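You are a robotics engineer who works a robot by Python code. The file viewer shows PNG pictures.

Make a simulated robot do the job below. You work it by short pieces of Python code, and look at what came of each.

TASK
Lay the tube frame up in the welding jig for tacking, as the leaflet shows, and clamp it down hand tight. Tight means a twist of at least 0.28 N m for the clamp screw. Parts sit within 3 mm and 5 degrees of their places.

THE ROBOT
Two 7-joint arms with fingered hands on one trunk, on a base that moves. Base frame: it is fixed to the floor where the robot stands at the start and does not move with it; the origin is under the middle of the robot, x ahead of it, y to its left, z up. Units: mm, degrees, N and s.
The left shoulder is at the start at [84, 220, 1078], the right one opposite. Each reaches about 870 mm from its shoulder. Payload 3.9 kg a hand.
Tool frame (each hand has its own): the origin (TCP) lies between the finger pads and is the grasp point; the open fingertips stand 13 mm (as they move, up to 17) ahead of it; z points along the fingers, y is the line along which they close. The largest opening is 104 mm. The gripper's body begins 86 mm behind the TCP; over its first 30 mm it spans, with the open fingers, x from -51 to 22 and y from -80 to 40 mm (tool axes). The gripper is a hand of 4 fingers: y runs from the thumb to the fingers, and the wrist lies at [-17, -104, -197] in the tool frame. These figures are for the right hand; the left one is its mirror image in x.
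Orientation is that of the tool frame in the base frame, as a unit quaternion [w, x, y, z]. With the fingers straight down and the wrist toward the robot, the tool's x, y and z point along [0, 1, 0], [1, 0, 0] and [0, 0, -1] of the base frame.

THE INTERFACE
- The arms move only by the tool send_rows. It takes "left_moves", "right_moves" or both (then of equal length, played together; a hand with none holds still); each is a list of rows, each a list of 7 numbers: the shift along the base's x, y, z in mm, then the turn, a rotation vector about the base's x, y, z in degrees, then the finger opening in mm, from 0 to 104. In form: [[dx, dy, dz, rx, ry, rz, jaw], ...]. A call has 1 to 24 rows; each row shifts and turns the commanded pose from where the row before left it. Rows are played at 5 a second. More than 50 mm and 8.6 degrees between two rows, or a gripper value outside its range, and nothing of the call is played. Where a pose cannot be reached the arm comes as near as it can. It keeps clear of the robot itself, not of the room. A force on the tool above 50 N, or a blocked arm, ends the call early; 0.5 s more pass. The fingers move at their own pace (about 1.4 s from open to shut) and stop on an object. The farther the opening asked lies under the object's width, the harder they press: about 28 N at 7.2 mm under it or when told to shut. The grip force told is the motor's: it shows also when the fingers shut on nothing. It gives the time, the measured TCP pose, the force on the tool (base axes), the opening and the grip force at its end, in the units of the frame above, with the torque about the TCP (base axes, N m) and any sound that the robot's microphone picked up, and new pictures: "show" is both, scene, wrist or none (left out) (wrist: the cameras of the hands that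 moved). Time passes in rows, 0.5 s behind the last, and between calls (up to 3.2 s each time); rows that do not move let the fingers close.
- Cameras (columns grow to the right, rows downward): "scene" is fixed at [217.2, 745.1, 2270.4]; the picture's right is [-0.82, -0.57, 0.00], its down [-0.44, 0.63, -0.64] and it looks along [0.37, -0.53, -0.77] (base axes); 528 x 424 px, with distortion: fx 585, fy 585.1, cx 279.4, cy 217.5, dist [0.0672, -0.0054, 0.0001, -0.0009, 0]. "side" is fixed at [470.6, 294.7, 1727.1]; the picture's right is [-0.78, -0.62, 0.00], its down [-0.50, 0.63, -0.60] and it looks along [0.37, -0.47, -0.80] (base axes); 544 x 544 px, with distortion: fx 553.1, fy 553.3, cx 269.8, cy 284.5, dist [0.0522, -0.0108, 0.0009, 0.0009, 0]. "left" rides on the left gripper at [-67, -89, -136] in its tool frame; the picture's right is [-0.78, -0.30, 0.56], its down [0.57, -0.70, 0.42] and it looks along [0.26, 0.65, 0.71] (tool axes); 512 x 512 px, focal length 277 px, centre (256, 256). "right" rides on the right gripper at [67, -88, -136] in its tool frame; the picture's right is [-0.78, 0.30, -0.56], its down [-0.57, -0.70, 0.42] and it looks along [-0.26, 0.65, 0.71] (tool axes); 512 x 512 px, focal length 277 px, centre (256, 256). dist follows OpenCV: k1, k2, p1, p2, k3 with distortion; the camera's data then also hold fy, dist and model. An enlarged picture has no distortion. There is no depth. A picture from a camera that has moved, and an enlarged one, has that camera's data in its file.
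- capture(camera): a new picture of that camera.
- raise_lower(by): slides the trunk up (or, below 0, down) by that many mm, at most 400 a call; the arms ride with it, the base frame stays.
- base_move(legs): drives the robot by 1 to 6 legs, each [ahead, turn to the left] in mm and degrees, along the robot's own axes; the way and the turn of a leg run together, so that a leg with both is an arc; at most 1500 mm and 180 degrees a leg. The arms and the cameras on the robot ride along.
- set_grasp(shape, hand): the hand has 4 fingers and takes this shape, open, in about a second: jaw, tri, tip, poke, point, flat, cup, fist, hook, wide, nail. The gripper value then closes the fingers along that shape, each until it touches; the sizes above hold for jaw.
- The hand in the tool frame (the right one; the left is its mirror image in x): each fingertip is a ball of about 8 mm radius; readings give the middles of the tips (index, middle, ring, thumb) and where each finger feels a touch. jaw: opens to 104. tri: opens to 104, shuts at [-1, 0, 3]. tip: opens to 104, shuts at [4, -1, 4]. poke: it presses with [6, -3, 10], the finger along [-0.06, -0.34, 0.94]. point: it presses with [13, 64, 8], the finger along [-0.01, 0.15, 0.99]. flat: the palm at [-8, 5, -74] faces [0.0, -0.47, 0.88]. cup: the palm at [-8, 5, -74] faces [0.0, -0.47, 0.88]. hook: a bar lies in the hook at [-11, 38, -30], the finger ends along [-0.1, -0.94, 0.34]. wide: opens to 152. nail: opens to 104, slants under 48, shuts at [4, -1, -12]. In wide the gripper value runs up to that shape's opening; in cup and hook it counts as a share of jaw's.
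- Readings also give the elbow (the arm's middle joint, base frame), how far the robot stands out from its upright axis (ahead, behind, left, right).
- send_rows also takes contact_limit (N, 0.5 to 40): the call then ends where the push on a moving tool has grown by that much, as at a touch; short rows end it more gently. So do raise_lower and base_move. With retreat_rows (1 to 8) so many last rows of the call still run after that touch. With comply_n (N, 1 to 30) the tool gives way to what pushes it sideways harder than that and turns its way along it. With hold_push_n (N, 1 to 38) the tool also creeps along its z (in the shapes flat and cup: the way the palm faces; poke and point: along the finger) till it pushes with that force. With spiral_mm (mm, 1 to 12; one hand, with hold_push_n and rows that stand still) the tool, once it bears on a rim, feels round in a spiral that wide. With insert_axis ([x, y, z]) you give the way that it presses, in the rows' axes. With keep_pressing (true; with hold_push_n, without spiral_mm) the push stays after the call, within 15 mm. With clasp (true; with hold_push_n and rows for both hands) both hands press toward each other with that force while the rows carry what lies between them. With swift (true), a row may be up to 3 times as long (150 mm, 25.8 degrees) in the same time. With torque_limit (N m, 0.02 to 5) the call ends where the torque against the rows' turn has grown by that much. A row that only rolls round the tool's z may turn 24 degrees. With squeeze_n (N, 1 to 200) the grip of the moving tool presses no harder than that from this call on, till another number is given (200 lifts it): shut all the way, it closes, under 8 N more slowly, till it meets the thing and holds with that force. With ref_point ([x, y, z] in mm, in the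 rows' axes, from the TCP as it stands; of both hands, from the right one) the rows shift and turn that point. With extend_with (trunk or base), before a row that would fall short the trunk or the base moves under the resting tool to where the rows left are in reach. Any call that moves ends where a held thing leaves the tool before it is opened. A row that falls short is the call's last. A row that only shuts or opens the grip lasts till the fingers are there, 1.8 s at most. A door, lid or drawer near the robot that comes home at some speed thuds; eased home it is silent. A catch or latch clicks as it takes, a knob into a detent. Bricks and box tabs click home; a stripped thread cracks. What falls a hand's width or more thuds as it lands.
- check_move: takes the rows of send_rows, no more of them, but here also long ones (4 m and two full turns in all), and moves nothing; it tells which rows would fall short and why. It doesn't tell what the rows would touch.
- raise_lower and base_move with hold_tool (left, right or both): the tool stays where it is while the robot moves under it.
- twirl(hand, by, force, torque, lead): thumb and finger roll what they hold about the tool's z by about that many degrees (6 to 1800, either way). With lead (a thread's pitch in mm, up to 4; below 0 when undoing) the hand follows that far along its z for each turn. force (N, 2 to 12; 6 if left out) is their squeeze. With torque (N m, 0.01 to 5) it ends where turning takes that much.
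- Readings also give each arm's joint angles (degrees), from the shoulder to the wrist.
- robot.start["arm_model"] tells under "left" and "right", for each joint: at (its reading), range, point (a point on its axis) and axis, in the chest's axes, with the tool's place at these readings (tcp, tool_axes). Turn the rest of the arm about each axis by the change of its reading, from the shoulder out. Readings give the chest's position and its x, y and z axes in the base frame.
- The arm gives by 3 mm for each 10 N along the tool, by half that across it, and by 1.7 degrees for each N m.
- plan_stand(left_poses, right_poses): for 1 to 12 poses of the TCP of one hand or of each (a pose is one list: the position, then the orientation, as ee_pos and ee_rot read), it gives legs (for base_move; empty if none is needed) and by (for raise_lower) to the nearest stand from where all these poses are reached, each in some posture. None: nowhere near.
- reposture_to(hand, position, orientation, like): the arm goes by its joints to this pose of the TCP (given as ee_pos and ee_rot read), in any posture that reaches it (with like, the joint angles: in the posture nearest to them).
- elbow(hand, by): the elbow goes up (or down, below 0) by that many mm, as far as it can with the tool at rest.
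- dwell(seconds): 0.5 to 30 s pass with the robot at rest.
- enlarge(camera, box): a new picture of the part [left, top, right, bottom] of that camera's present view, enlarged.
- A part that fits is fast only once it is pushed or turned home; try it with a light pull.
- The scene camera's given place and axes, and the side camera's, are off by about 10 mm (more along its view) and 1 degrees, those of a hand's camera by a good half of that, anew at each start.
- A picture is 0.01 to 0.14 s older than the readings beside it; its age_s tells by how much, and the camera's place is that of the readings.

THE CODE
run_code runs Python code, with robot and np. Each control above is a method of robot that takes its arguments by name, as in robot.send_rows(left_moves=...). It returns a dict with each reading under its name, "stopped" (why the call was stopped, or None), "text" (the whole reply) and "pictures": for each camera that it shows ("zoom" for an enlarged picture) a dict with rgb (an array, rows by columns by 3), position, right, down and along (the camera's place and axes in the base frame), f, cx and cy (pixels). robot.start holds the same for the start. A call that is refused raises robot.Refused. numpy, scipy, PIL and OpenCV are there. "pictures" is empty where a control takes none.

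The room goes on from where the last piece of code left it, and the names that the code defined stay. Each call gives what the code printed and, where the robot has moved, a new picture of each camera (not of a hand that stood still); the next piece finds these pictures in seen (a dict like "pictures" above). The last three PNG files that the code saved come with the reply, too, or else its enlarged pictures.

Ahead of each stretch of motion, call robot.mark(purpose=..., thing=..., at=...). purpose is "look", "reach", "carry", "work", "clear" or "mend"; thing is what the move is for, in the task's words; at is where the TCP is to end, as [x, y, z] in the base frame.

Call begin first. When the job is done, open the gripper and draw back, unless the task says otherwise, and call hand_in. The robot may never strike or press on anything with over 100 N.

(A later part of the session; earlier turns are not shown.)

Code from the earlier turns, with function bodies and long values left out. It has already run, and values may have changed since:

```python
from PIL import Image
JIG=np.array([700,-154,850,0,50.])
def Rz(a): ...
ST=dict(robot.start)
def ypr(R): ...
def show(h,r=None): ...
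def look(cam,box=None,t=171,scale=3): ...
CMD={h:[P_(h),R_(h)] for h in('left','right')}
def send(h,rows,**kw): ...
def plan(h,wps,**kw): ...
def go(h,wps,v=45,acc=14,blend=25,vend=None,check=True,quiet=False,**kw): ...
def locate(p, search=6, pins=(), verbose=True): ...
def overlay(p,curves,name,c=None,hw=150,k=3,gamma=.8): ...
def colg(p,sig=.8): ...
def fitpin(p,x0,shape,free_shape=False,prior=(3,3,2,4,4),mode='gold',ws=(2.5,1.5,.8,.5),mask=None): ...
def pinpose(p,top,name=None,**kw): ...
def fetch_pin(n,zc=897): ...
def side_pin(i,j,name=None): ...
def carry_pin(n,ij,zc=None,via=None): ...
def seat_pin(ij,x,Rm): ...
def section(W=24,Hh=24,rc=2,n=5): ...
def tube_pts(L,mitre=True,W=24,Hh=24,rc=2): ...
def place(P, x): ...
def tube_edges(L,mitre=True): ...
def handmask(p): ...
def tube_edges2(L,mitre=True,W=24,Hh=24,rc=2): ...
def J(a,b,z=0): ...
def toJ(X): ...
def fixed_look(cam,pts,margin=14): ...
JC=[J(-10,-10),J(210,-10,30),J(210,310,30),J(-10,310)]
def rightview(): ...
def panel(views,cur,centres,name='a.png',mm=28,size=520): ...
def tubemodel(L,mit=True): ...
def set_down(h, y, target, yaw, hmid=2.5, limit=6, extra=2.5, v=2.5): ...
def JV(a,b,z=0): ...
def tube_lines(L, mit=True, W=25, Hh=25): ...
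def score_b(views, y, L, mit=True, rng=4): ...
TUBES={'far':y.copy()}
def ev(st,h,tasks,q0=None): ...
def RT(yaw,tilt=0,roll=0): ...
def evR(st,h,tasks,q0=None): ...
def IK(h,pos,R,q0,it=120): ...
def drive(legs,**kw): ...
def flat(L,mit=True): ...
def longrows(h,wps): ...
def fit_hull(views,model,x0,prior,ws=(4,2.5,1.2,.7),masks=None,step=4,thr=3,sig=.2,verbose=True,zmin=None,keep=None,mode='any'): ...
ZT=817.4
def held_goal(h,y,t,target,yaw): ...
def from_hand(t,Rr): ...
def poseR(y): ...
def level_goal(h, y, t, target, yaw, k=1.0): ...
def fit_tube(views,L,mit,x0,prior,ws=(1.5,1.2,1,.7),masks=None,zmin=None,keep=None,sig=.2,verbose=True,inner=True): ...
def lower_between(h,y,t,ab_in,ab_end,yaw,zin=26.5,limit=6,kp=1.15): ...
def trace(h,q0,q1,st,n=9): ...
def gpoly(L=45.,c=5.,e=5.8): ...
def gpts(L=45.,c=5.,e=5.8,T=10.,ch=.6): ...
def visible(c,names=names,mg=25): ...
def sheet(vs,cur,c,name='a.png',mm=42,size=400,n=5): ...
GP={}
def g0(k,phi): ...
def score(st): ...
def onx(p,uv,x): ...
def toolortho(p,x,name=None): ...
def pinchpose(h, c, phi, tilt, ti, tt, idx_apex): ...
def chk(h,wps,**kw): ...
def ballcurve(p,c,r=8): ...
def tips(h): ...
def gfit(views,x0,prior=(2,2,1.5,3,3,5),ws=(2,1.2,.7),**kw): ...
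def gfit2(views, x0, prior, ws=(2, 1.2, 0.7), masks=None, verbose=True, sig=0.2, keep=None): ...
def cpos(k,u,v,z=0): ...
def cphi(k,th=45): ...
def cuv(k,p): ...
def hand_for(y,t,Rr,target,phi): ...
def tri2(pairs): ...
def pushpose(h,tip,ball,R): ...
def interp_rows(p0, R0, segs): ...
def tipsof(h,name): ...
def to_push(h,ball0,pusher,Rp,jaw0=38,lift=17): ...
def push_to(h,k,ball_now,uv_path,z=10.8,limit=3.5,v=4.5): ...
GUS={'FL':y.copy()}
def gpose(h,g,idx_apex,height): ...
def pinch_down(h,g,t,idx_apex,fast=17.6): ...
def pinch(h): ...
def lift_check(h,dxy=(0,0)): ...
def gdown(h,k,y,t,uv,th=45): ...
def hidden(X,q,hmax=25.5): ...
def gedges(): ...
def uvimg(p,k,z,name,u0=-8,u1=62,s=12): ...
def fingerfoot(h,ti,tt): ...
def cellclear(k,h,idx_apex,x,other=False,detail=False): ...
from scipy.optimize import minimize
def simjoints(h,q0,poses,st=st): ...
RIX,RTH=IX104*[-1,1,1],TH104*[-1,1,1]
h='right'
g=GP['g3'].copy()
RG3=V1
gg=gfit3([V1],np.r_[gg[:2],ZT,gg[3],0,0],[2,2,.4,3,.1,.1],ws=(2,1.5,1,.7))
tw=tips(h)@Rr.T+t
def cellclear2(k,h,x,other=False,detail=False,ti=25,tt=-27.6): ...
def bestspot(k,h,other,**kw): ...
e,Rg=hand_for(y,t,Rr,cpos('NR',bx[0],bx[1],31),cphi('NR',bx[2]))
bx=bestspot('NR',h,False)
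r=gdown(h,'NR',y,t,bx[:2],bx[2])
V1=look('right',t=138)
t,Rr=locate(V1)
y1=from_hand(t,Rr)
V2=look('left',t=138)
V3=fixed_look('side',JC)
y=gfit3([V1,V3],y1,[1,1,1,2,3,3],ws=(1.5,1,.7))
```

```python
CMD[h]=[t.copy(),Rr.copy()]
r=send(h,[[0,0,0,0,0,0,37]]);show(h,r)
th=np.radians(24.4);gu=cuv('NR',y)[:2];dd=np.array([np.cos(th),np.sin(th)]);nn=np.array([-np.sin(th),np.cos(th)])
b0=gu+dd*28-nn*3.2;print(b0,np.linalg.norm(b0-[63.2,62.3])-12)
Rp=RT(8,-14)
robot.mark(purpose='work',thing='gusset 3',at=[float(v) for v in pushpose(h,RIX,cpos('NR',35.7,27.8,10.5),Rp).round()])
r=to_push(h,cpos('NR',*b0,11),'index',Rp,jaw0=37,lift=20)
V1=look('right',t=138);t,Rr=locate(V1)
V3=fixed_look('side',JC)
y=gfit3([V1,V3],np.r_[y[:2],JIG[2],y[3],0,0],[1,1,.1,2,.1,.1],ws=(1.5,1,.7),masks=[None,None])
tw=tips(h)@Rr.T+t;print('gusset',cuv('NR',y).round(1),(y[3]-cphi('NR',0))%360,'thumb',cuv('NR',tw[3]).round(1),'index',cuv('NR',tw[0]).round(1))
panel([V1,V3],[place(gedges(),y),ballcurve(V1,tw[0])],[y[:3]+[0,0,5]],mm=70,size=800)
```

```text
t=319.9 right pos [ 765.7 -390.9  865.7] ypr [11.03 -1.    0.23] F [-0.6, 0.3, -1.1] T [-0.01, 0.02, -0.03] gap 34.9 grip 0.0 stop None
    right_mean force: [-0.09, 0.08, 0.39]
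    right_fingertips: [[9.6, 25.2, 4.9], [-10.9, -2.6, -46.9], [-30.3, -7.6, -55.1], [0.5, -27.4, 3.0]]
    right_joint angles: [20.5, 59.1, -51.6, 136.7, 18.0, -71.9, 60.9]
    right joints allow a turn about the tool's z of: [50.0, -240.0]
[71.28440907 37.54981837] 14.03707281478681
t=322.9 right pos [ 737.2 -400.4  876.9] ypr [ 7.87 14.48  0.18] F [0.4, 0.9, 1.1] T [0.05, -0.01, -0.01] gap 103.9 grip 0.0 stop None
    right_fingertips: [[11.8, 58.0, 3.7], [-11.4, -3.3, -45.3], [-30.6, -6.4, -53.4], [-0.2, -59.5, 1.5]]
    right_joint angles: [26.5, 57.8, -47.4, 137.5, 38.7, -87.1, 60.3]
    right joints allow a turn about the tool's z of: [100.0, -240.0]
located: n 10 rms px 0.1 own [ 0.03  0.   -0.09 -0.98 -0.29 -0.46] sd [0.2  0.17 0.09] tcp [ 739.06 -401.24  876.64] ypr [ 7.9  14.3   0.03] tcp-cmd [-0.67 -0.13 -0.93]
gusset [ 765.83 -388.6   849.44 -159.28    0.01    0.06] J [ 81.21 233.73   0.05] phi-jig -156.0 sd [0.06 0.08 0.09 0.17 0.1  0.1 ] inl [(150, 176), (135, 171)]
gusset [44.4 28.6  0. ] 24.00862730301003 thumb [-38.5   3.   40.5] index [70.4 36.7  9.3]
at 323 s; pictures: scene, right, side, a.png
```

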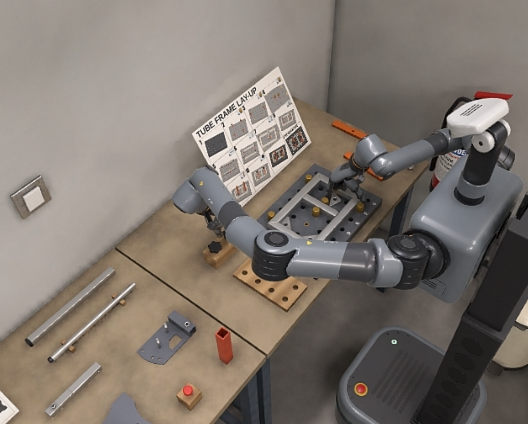

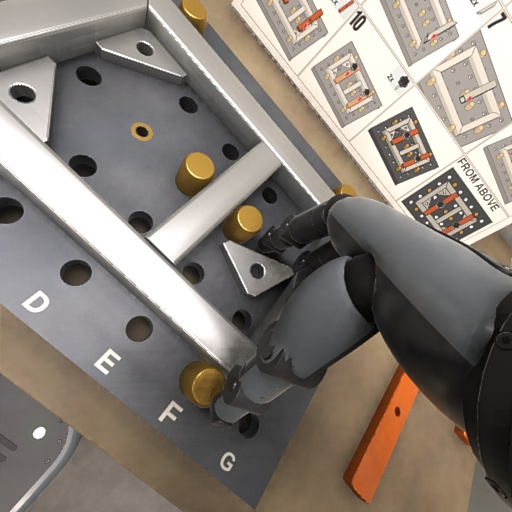

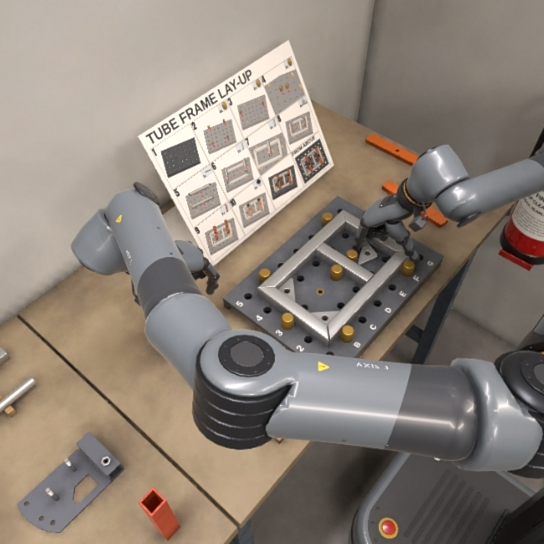

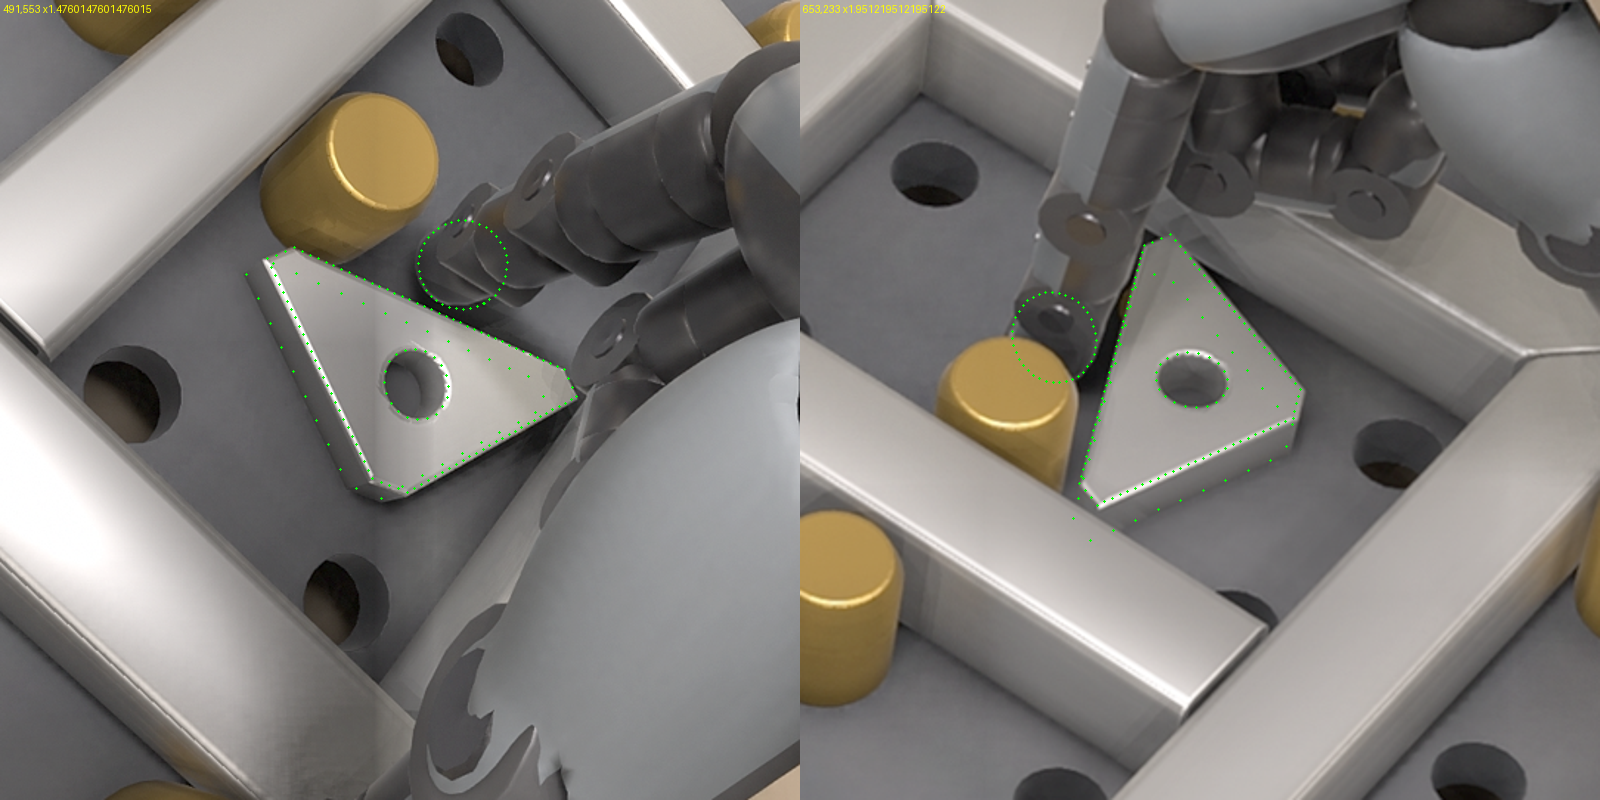

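```python
def simpush(g0,path,muf=.7,muw=.4,rb=7.6,c=16.):
    P=gpoly(45.2,4.8,5.5)*[-1,1]      # +x towards the long edge
    com=np.array([3.2,0.]);P=P-com
    th=np.radians(g0[2]);x=np.r_[np.array(g0[:2])+3.2*np.array([np.cos(th),np.sin(th)]),th];hx=P[:,0].max()
    pts=np.concatenate([np.linspace(path[i],path[i+1],max(2,int(np.linalg.norm(np.subtract(path[i+1],path[i]))/.02))) for i in range(len(path)-1)])
    ft=0.;fw=np.zeros((6,2));k=8.;prev=pts[0];log=[];mx=0
    for b in pts:
        db=b-prev;prev=b
        for it in range(6):
            R=np.array([[np.cos(x[2]),-np.sin(x[2])],[np.sin(x[2]),np.cos(x[2])]]);W=np.zeros(3);bl=R.T@(b-x[:2]);pen=hx+rb-bl[0];n=R[:,0];tn=R[:,1];rc=R@np.array([hx,bl[1]])
            if pen>0:
                N=k*pen;ft=np.clip(ft+k*(db@tn if it==0 else 0),-muf*N,muf*N);F=-N*n+ft*tn;W+=[F[0],F[1],rc[0]*F[1]-rc[1]*F[0]]
            else: ft=0
            Q=P@R.T;wall=0
            for i in range(6):
                for ax in (0,1):
                    p_=-(x[ax]+Q[i,ax])
                    if p_>0:
                        N=k*p_;fw[i,ax]=np.clip(fw[i,ax],-muw*N,muw*N);F=np.zeros(2);F[ax]=N;F[1-ax]=fw[i,ax];W+=[F[0],F[1],Q[i,0]*F[1]-Q[i,1]*F[0]];wall+=N*(ax==1)
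                    else: fw[i,ax]=0
            m=np.sqrt(W[0]**2+W[1]**2+(W[2]/c)**2)
            if m<=1: continue
            dx=np.array([W[0],W[1],W[2]/c**2])*(1-1/m)*.015;x=x+dx
            ft-=k*((dx[:2]+dx[2]*np.array([-rc[1],rc[0]]))@tn)
            for i in range(6):
                vi=dx[:2]+dx[2]*np.array([-Q[i,1],Q[i,0]]);fw[i,0]-=k*vi[1];fw[i,1]-=k*vi[0]
        log.append([*(x[:2]-3.2*np.array([np.cos(x[2]),np.sin(x[2])])),np.degrees(x[2]),wall,bl[1]])
    log=np.array(log);return log
g0_=[44.4,28.6,24.0]
for path in ([(70.4,36.7),(67,35.6),(48,28.6),(36.3,28.0)],[(70.4,36.7),(67,36),(50,31),(34.5,29.5)],[(70.4,36.7),(66.5,37.5),(52,33),(33,31)],[(70.4,36.7),(67,35.6),(55,29.5),(45,27.5),(36.8,27.3)]):
    for muf,muw in ((.5,.3),(1.,.5)):
        L=simpush(g0_,path,muf,muw);print(path[2:],muf,'mid',L[len(L)//2].round(1),'end',L[-1].round(1),'max wall',L[:,3].max().round(1))
```

```text
[(48, 28.6), (36.3, 28.0)] 0.5 mid [30.9 23.9 24.4  0.8 -3.3] end [15.2 16.3 40.5  0.  -4.8] max wall 0.9
[(48, 28.6), (36.3, 28.0)] 1.0 mid [31.1 23.5 25.3  1.2 -3.2] end [15.5 15.5 43.6  0.  -5.3] max wall 1.4
[(50, 31), (34.5, 29.5)] 0.5 mid [30.  24.8 22.5  0.1 -2.2] end [14.1 17.8 40.7  0.  -4.4] max wall 0.8
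[(50, 31), (34.5, 29.5)] 1.0 mid [30.  24.8 22.5  0.1 -2.2] end [14.1 19.4 35.4  0.  -3.6] max wall 0.6
[(52, 33), (33, 31)] 0.5 mid [30.3 23.8 25.6  0.  -1. ] end [13.9 17.2 43.8  0.  -3.3] max wall 0.0
[(52, 33), (33, 31)] 1.0 mid [30.3 23.8 25.6  0.  -1. ] end [13.8 19.8 35.3  0.  -2. ] max wall 0.0
[(55, 29.5), (45, 27.5), (36.8, 27.3)] 0.5 mid [31.4 22.3 28.2  0.8 -4.6] end [15.5 15.6 41.8  0.  -5.5] max wall 0.9
[(55, 29.5), (45, 27.5), (36.8, 27.3)] 1.0 mid [31.9 21.2 30.5  1.3 -4.3] end [15.9 14.8 45.   0.  -6. ] max wall 1.8
at 323 s; pictures: none, as the robot has not moved
```

```python
CMD[h][0]=t.copy()
r=push_to(h,'NR',tw[0],[(66.8,35.6),(55,29.3),(45,27.2),(36.8,27.0)],z=10.6)
V1=look('right',t=138);t,Rr=locate(V1)
V3=fixed_look('side',JC)
y=gfit3([V1,V3],np.r_[cpos('NR',15.7,15.2),cphi('NR',43.5),0,0],[1.5,1.5,.1,3,.1,.1],ws=(2.5,1.5,1,.7),masks=[None,None])
tw=tips(h)@Rr.T+t;print('gusset',cuv('NR',y).round(1),(y[3]-cphi('NR',0))%360,'index',cuv('NR',tw[0]).round(1))
W=Image.new('RGB',(1680,840));W.paste(uvimg(V1,'NR',9.8,None),(0,0));W.paste(uvimg(V3,'NR',9.8,None),(840,0));W.save('a.png')
```

```text
t=325.8 right pos [ 704.4 -408.3  880.1] ypr [ 7.87 14.16  0.16] F [2.7, 1.8, 0.0] T [0.02, -0.1, -0.01] gap 97.3 grip 0.1 stop None
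    right_fingertips: [[12.4, 53.2, 3.9], [-11.4, -3.3, -45.3], [-30.6, -6.4, -53.4], [-0.2, -59.5, 1.5]]
    right_touch: [[8.7, 48.8, 6.2], -, -, -]
    right_joint angles: [19.0, 59.4, -44.1, 143.7, 35.4, -88.5, 60.0]
    right joints allow a turn about the tool's z of: [90.0, -240.0]
located: n 7 rms px 0.53 own [-0.11  0.04 -0.16  0.56 -2.61 -1.02] sd [0.25 0.28 0.2 ] tcp [ 707.48 -408.63  879.2 ] ypr [ 7.86 14.17 -0.2 ] tcp-cmd [2.48 0.39 1.3 ]
gusset [ 735.29 -401.42  849.45 -138.65    0.01    0.03] J [ 51.46 248.28   0.06] phi-jig -135.4 sd [0.09 0.08 0.09 0.24 0.1  0.1 ] inl [(108, 109), (99, 111)]
gusset [14.7 14.   0.1] 44.643799644350906 index [34.6 27.2 13. ]
at 326 s; pictures: scene, right, side, a.png
```

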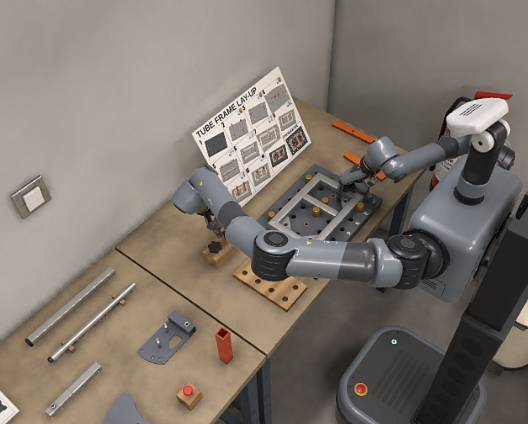

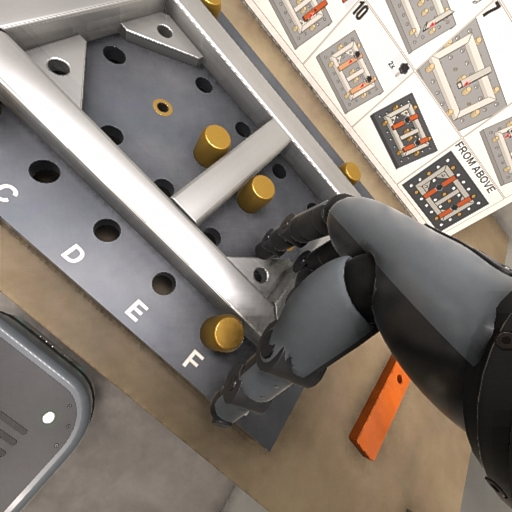

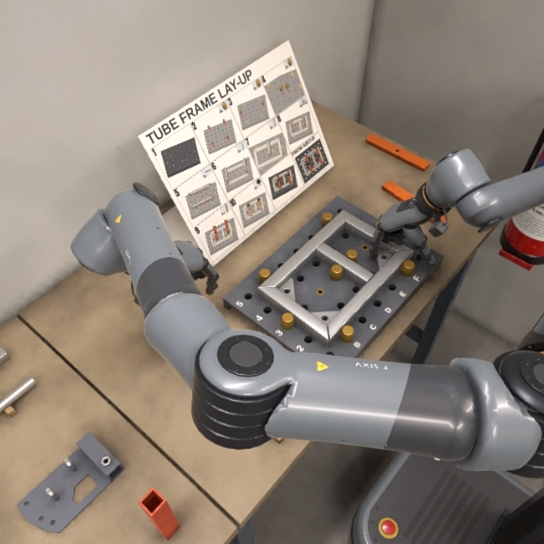

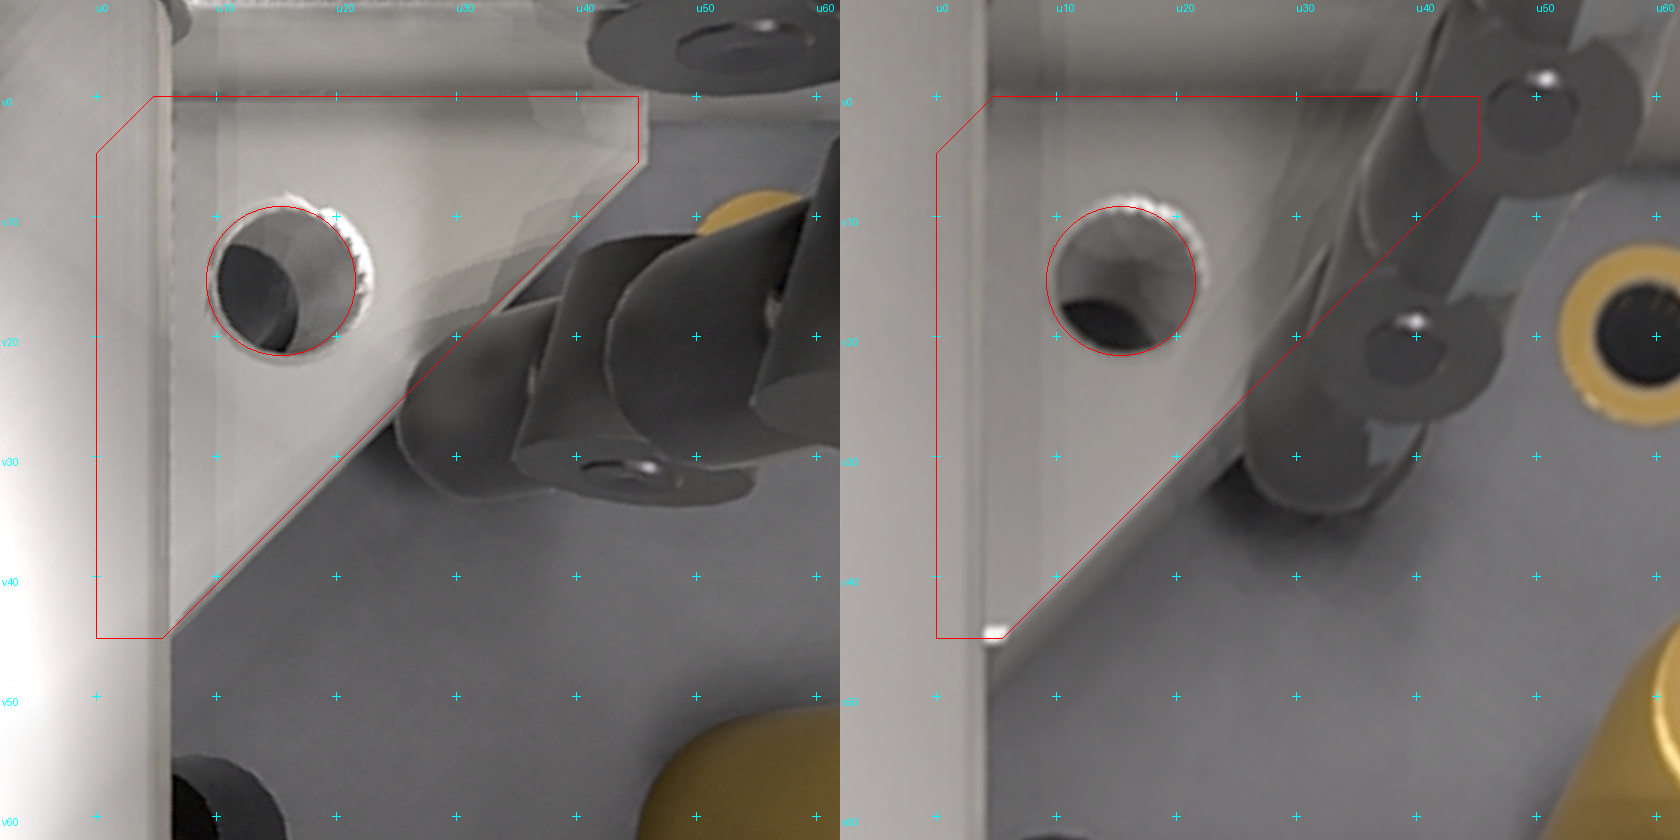

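```python
GUS['NR']=y.copy()
g=GP['g4'].copy();e,Rg=gpose(h,g,True,32);print(e,ypr(Rg))
c,R0_=CMD[h][0].copy(),CMD[h][1].copy()
du=cpos('NR',1,0)-cpos('NR',0,0)
wps=[(c+du*9+[0,1.5,6],R0_,104),(c+du*26+[0,0,36],RT(12,-12),104),(np.array([755,-520,925.]),RT(55,-2),70),(np.array([690,-660,905.]),RT(112,.9),40),(e+[3,2,20],Rg,39),(e,Rg,39)]
print(robot.check_move(right_moves=longrows(h,[(w[0],w[1]) for w in wps]))['text'][:300])
_=simjoints(h,ST['right_joint angles'],[(str(i),w[0],w[1]) for i,w in enumerate(wps)])
print(len(plan(h,wps,v=36,acc=9,blend=10,vend=3)))
```

```text
[ 648.57962805 -688.85413503  849.4       ] [128.64167139  -0.9          0.        ]
every row is in reach
right fingertips at the last pose, as now bent (base frame): [[605.0, -655.0, 847.0], [658.0, -685.0, 898.0], [675.0, -676.0, 906.0], [684.0, -735.0, 850.0]]
0 [ 22  60 -44 142  38 -88  60] err 0.0 min|J6| 88 margin 1 elbow [ 465. -715. 1039.]
1 [ 25  61 -40 142  44 -87  55] err 0.0 min|J6| 87 margin 2 elbow [ 475. -718. 1051.]
2 [  6  80 -10 131  89 -59 -17] err 0.0 min|J6| 58 margin 2 elbow [ 394. -762. 1126.]
3 [  5  78  -4 105 117 -98 -94] err 0.0 min|J6| 59 margin 14 elbow [ 394. -760. 1118.]
4 [   1   78   -6  105  112 -104 -112] err 0.0 min|J6| 99 margin 11 elbow [ 383. -761. 1116.]
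5 [   1   77   -8  104  110 -103 -113] err 0.0 min|J6| 103 margin 12 elbow [ 382. -759. 1108.]
26
at 326 s; pictures: scene, side
```

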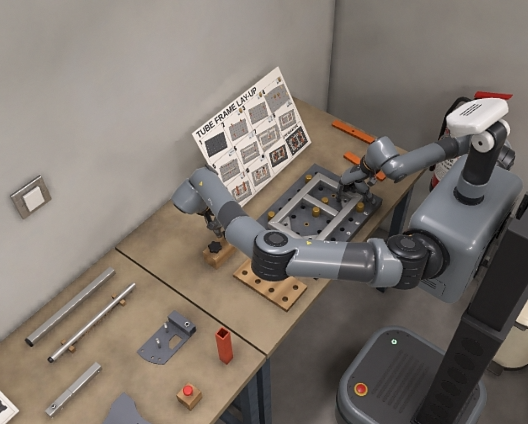

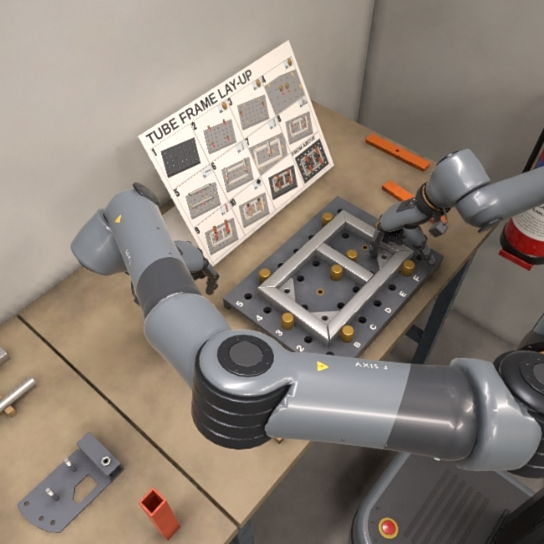

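```python
robot.mark(purpose='reach',thing='gusset 4',at=[float(v) for v in (e-[0,0,17]).round()])
for vv,aa in ((40,11),(44,13),(48,15)):
    if len(plan(h,wps,v=vv,acc=aa,blend=10,vend=4))<=24: break
r=go(h,wps,v=vv,acc=aa,blend=10,vend=4)
V1=look('right',t=138);t,Rr=locate(V1)
gg=gfit3([V1],np.r_[g,0,0],[2.5,2.5,.4,3,.1,.1],ws=(3,2,1.5,1,.7));print(g)
tw=tips(h)@Rr.T+t;print('tips in gusset frame',((tw-gg[:3])@Rz(gg[3]))[[0,3]].round(1))
overlay(V1,[place(gedges(),gg),ballcurve(V1,tw[0]),ballcurve(V1,tw[3])],'a.png',c=g[:3]+[0,0,15],hw=300,k=1.7,gamma=.6)
V3=fixed_look('side',JC);Image.fromarray(V3['rgb']).save('b.png')
V2=look('left',t=138);locate(V2)
TUBES['G']=fit_tube([V3,V2],174,True,TUBES['G'],[2,2,.3,1.5,.3,.3],ws=(2,1.5,1,.7),zmin=JIG[2]+12)
GUS['NR']=gfit3([V3],GUS['NR'],[1.5,1.5,.1,3,.1,.1],ws=(1.5,1,.7));print(cuv('NR',GUS['NR']))
```

```text
t=331.4 right pos [ 645.8 -688.8  852.1] ypr [128.65  -0.76  -0.27] F [0.2, -0.3, -0.6] T [0.02, 0.0, -0.01] gap 39.8 grip 0.0 stop None
    right_fingertips: [[8.7, 26.5, 4.4], [-10.9, -2.9, -46.4], [-30.6, -6.4, -53.4], [0.0, -28.1, 3.3]]
    right_joint angles: [-1.3, 78.5, -7.0, 105.8, 111.2, -101.0, -113.1]
    right joints allow a turn about the tool's z of: [220.0, -80.0]
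no marks
gusset [ 643.19 -691.37  817.89  139.76   -0.01   -0.02] J [-23.85 543.04 -31.5 ] phi-jig 143.1 sd [0.11 0.27 0.37 0.42 0.1  0.1 ] inl [(109, 119)]
[ 646.10722944 -692.48757262  817.4         138.65636266]
tips in gusset frame [[ 28.4  -1.6  29.4]
 [-26.9   0.6  29.7]]
located: n 17 rms px 0.09 own [-0.14 -0.09 -0.11 -1.    2.77 -1.68] sd [0.24 0.27 0.15] tcp [932.97 -54.61 944.03] ypr [-103.37    0.09   -0.18] tcp-cmd [-0.21 -0.27  0.09]
tube J [100.89 275.55  -0.03] yaw -89.78 roll,pitch [-0.31  0.1 ] sd [0.11 0.17 0.12 0.13 0.27 0.11] inl [(164, 173), (97, 108)] cost 9.7
gusset [ 735.65 -401.96  849.45 -138.31   -0.      0.04] J [ 51.85 248.8    0.06] phi-jig -135.0 sd [0.12 0.13 0.1  0.23 0.1  0.1 ] inl [(138, 146)]
[15.05342567 13.50401215  0.06309583]
at 331 s; pictures: scene, right, side, a.png, b.png
```

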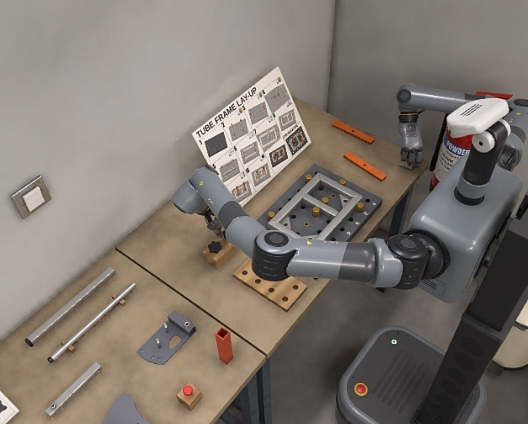

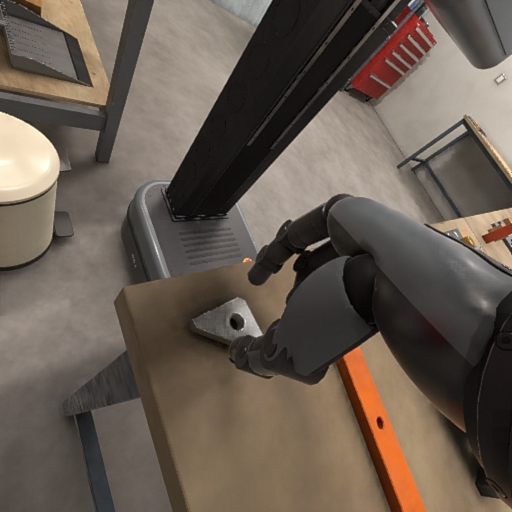

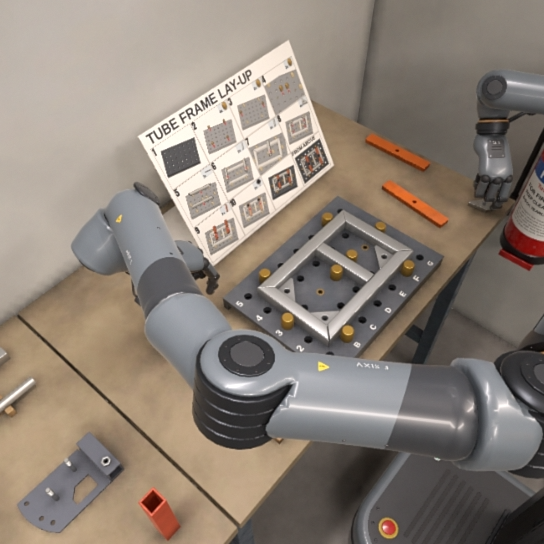

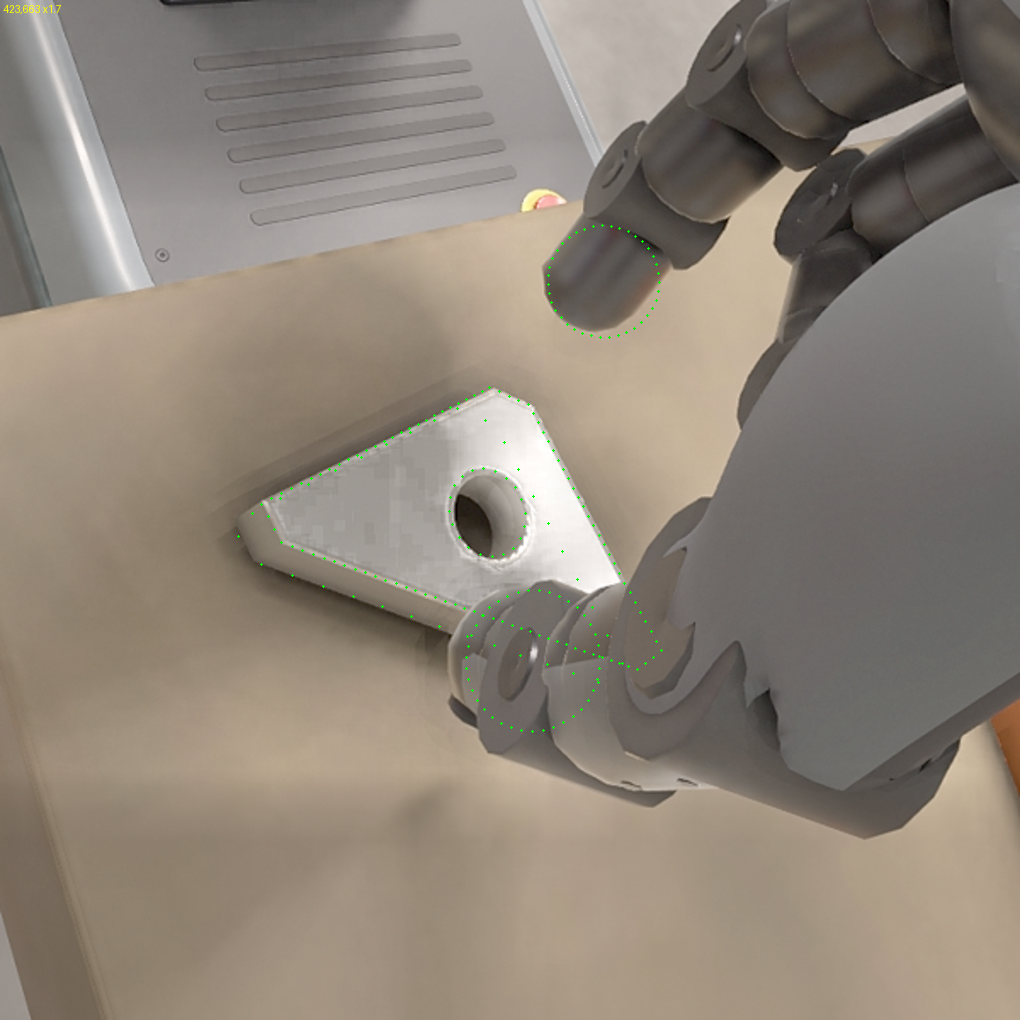

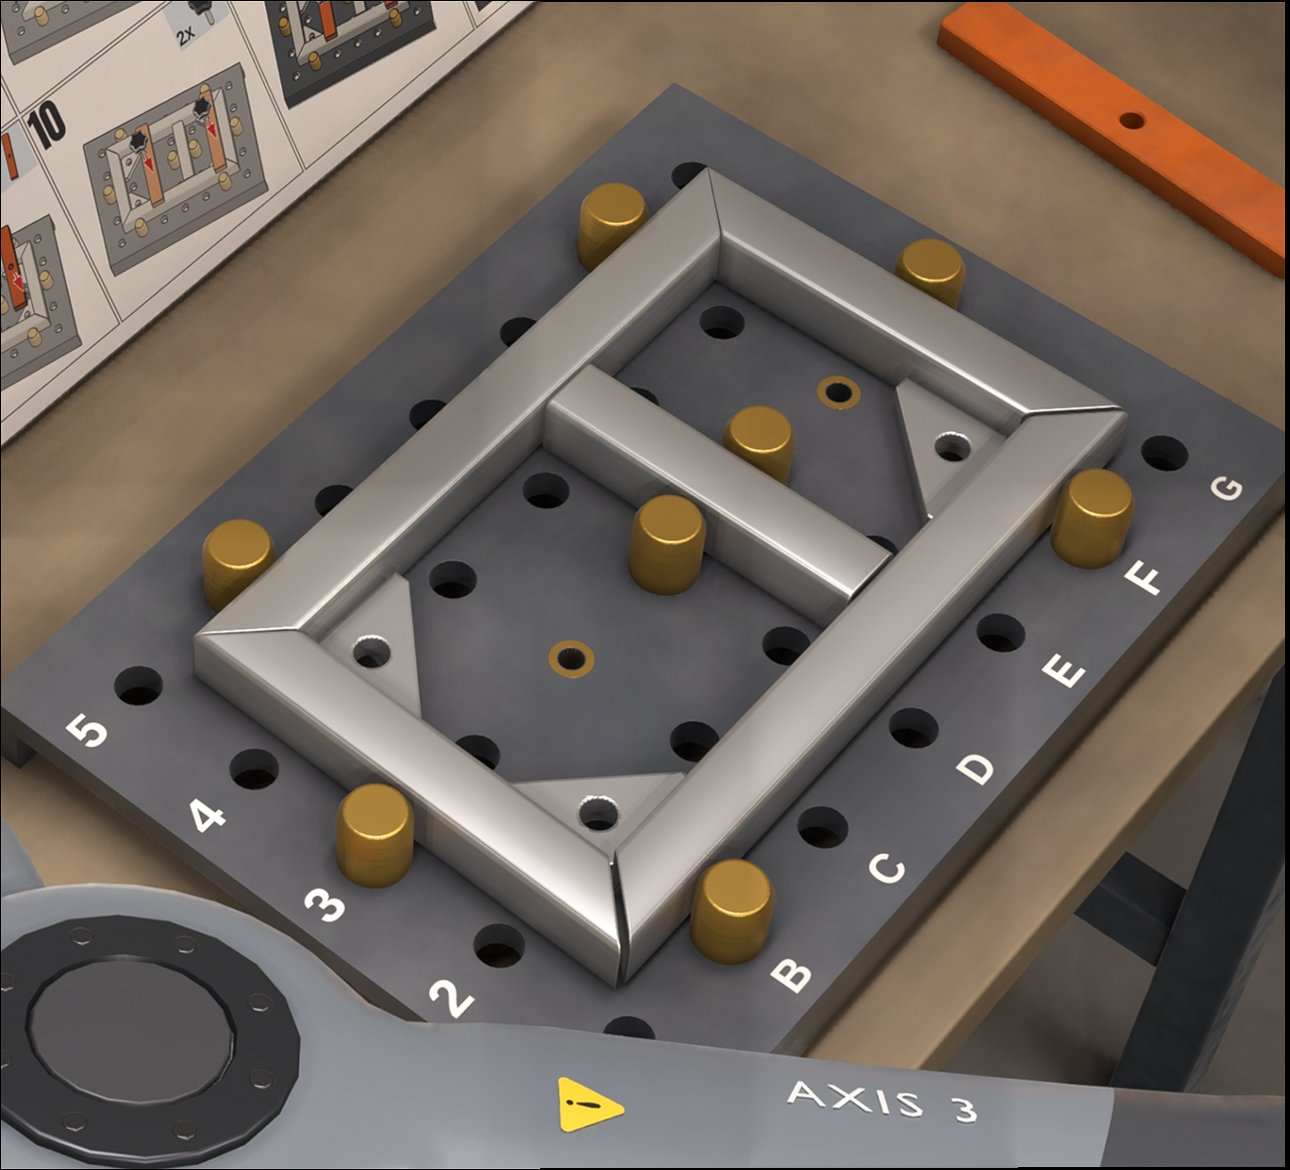

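```python
gg[2]=ZT;CMD[h][1]=Rr.copy()
r=pinch_down(h,gg[:4],t,True)
assert r['stopped']
r=pinch(h)
V1=look('right',t=138);t,Rr=locate(V1)
gg=gfit3([V1],np.r_[gg[:2],t[2]-14.3,gg[3],0,0],[2,2,.4,3,.1,.1],ws=(2,1.5,1,.7))
tw=tips(h)@Rr.T+t;print('tips in gusset frame',((tw-gg[:3])@Rz(gg[3]))[[0,3]].round(1),'tcp',t[2]-gg[2])
overlay(V1,[place(gedges(),gg),ballcurve(V1,tw[0]),ballcurve(V1,tw[3])],'a.png',c=gg[:3]+[0,0,15],hw=300,k=1.7,gamma=.6)
y=gg.copy();bx=bestspot('FR',h,True);bx2=bestspot('FR',h,True,ti=24,tt=-26.6)
```

```text
t=334.5 right pos [ 647.3 -687.3  833.1] ypr [129.77  -0.76   0.09] F [-0.7, 0.5, 1.2] T [-0.05, -0.02, -0.06] gap 39.8 grip 0.0 stop stopped in row 6 (right hand): the force on the tool changed by as much as was asked; the commanded pose now lies on the row's line, as far along as the tool got
    right_fingertips: [[8.7, 26.5, 4.4], [-10.9, -2.9, -46.4], [-30.6, -6.4, -53.4], [0.0, -28.1, 3.3]]
    right_touch: [-, -, -, [4.0, -31.8, 12.9]]
    right_joint angles: [0.3, 76.3, -10.1, 104.6, 108.2, -100.9, -114.6]
    right joints allow a turn about the tool's z of: [220.0, -80.0]
    stopped in row 6 (right hand): the force on the tool changed by as much as was asked; the commanded pose now lies on the row's line, as far along as the tool got
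t=335.8 right pos [ 647.4 -687.4  832.8] ypr [129.77  -0.76   0.09] F [-0.2, -0.4, -0.6] T [0.01, 0.03, -0.02] gap 31.6 grip 6.5 stop None
    right_mean force: [0.13, -0.4, 0.82]
    right_fingertips: [[8.7, 21.3, 3.5], [-10.8, -3.7, -49.9], [-30.7, -6.7, -57.6], [0.1, -23.0, 1.9]]
    right_touch: [[8.0, 15.4, 3.5], -, -, [0.7, -17.9, 4.5]]
    right_joint angles: [0.3, 76.3, -10.2, 104.5, 108.2, -100.9, -114.7]
    right joints allow a turn about the tool's z of: [220.0, -80.0]
contact below tip centre [np.float64(0.0), np.float64(2.6)]
no marks
gusset [ 643.97 -689.78  817.45  141.7    -0.01   -0.01] J [-23.16 541.41 -31.94] phi-jig 145.0 sd [0.14 0.3  0.37 0.49 0.1  0.1 ] inl [(82, 92)]
tips in gusset frame [[ 22.3  -0.5  10.9]
 [-22.8   0.2  11.8]] tcp 14.039754191506631
FR [44.4 27.1 20.6] clear [37.9  4.2  1.5 19.6  1.4 15.8 56.6 28.   1.4 13.2  1.4  5.9]
FR [43.9 27.4 19.7] clear [39.2  4.4  2.8 20.3  1.4 16.  57.4 27.4  1.4 12.9  1.4  6.5]
at 336 s; pictures: scene, right, side, a.png
```

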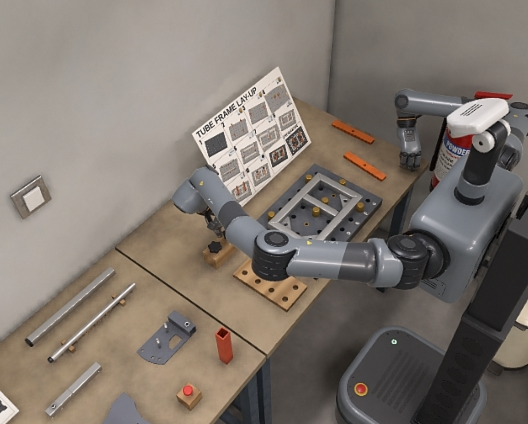

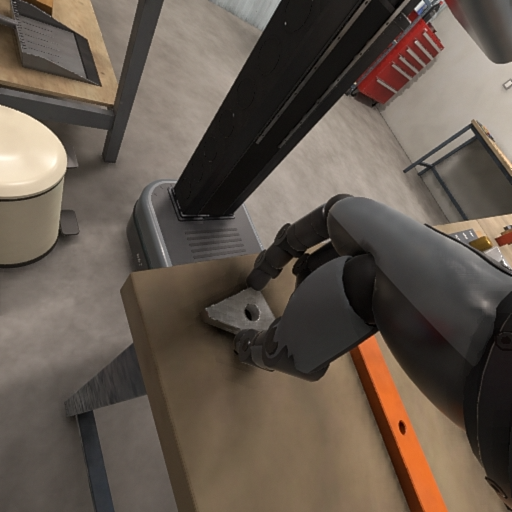

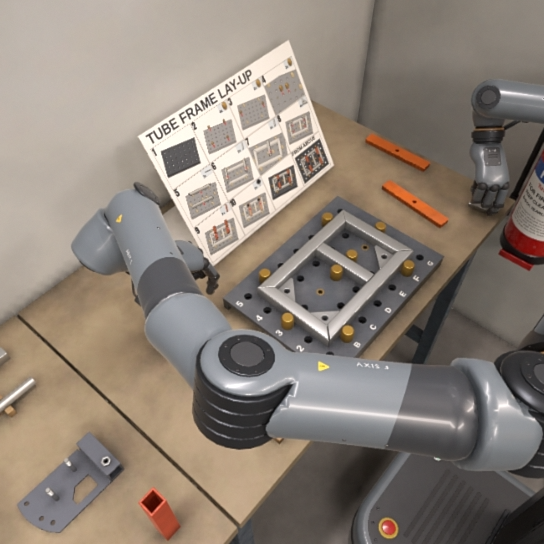

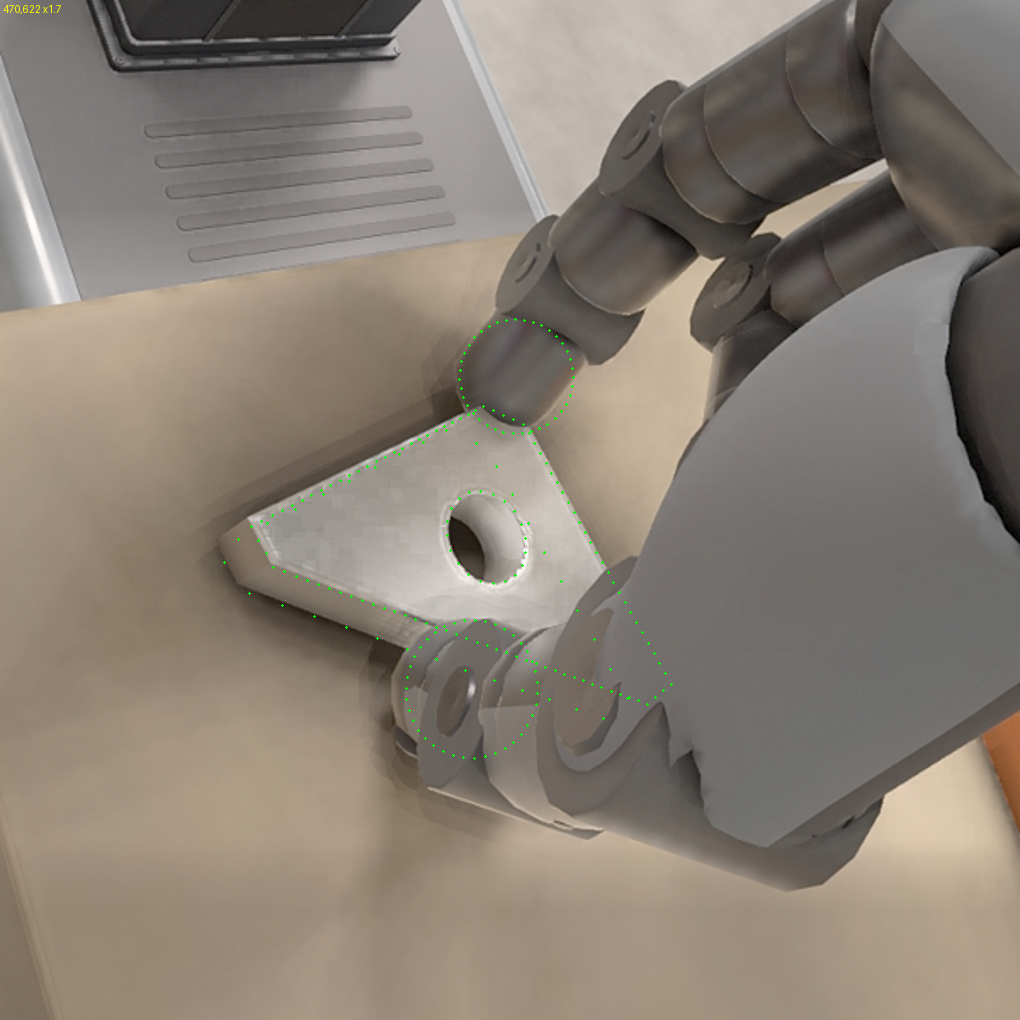

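```python
tube_t=Rr.T@(y[:3]-t);tube_R=Rr.T@poseR(y);CMD[h]=[t.copy(),Rr.copy()]
off=np.array([2.2,-1.2,0])   # reading -> world, as located at the jig
e,Rg=hand_for(y,t,Rr,cpos('FR',bx[0],bx[1],31),cphi('FR',bx[2]));e=e-off*.8;print(e,ypr(Rg))
robot.mark(purpose='carry',thing='gusset 4',at=[float(v) for v in (e-[0,0,31]).round()])
if lift_check(h,(2,0)):
    c=CMD[h][0].copy();R0_=CMD[h][1].copy()
    wps=[(c+[40,35,40],RT(100,.9)),(np.array([760,-540,912.]),RT(42,.9)),(e+[-4,-25,12],RT(-22,.9)),(e,Rg)]
    print(len(plan(h,wps,v=34,acc=10,blend=15)))
    r=go(h,wps,v=34,acc=10,blend=15)
    V1=look('right',t=138);t,Rr=locate(V1)
    y0=from_hand(t,Rr)
    V2=look('left',t=138);locate(V2)
    V3=fixed_look('side',JC)
    y=gfit3([V1,V2],y0,[1,1,1,2,3,5],ws=(1.5,1,.7));print(cuv('FR',y),y[3]-cphi('FR',bx[2]))
    panel([V1,V2,V3],[place(gedges(),y)],[y[:3]+[0,0,5]],mm=70,size=640)
```

```text
[ 798.87358826 -395.33123582  894.43069646] [-35.76529934  -0.90423093   0.1380949 ]
t=336.8 right pos [ 648.1 -687.8  852.1] ypr [129.77  -0.72  -0.02] F [-0.3, 0.8, 0.0] T [-0.02, 0.0, 0.03] gap 30.0 grip 6.2 stop None
    right_fingertips: [[8.7, 21.3, 3.5], [-11.4, -2.4, -57.2], [-30.3, -6.4, -64.0], [-1.7, -22.2, 3.3]]
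    right_touch: [[8.2, 16.3, 3.8], -, -, [0.5, -16.2, 3.6]]
    right_joint angles: [-0.1, 78.0, -7.9, 105.6, 110.5, -102.1, -113.6]
    right joints allow a turn about the tool's z of: [220.0, -80.0]
holds True 44.3 43.5
26
t=340.9 right pos [ 770.9 -496.   912.1] ypr [17.66 -0.72  0.38] F [0.6, 0.0, 0.5] T [0.0, -0.02, 0.01] gap 14.6 grip 0.1 stop stopped in row 19 (right hand): the held thing left the tool; the commanded pose is now the measured one
    right_fingertips: [[8.8, 14.4, 3.9], [-10.9, -3.0, -46.5], [-30.0, -6.8, -54.5], [0.0, -13.8, 3.1]]
    right_joint angles: [4.3, 74.8, -22.8, 139.2, 43.4, -59.0, 39.9]
    right joints allow a turn about the tool's z of: [70.0, -220.0]
    stopped in row 19 (right hand): the held thing left the tool; the commanded pose is now the measured one
located: n 8 rms px 0.08 own [ 0.07 -0.03 -0.09 -0.61 -0.64 -0.26] sd [0.24 0.26 0.13] tcp [ 774.15 -496.73  910.61] ypr [17.69 -0.75  0.26] tcp-cmd [ 3.25 -0.73 -1.49]
located: n 17 rms px 0.09 own [-0.14 -0.09 -0.11 -0.96  2.9  -1.67] sd [0.24 0.27 0.15] tcp [933.   -54.56 943.95] ypr [-103.38    0.08   -0.19] tcp-cmd [-0.18 -0.22  0.01]
gusset [ 772.36 -493.25  895.44   27.79    3.86    2.52] J [ 93.74 337.83  46.05] phi-jig 31.1 sd [0.15 0.19 0.12 0.48 0.67 0.47] inl [(28, 31), (49, 82)]
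[ 69.05915218 -75.53083895  46.05341353] 51.683875949065644
at 341 s; pictures: scene, right, side, a.png
```

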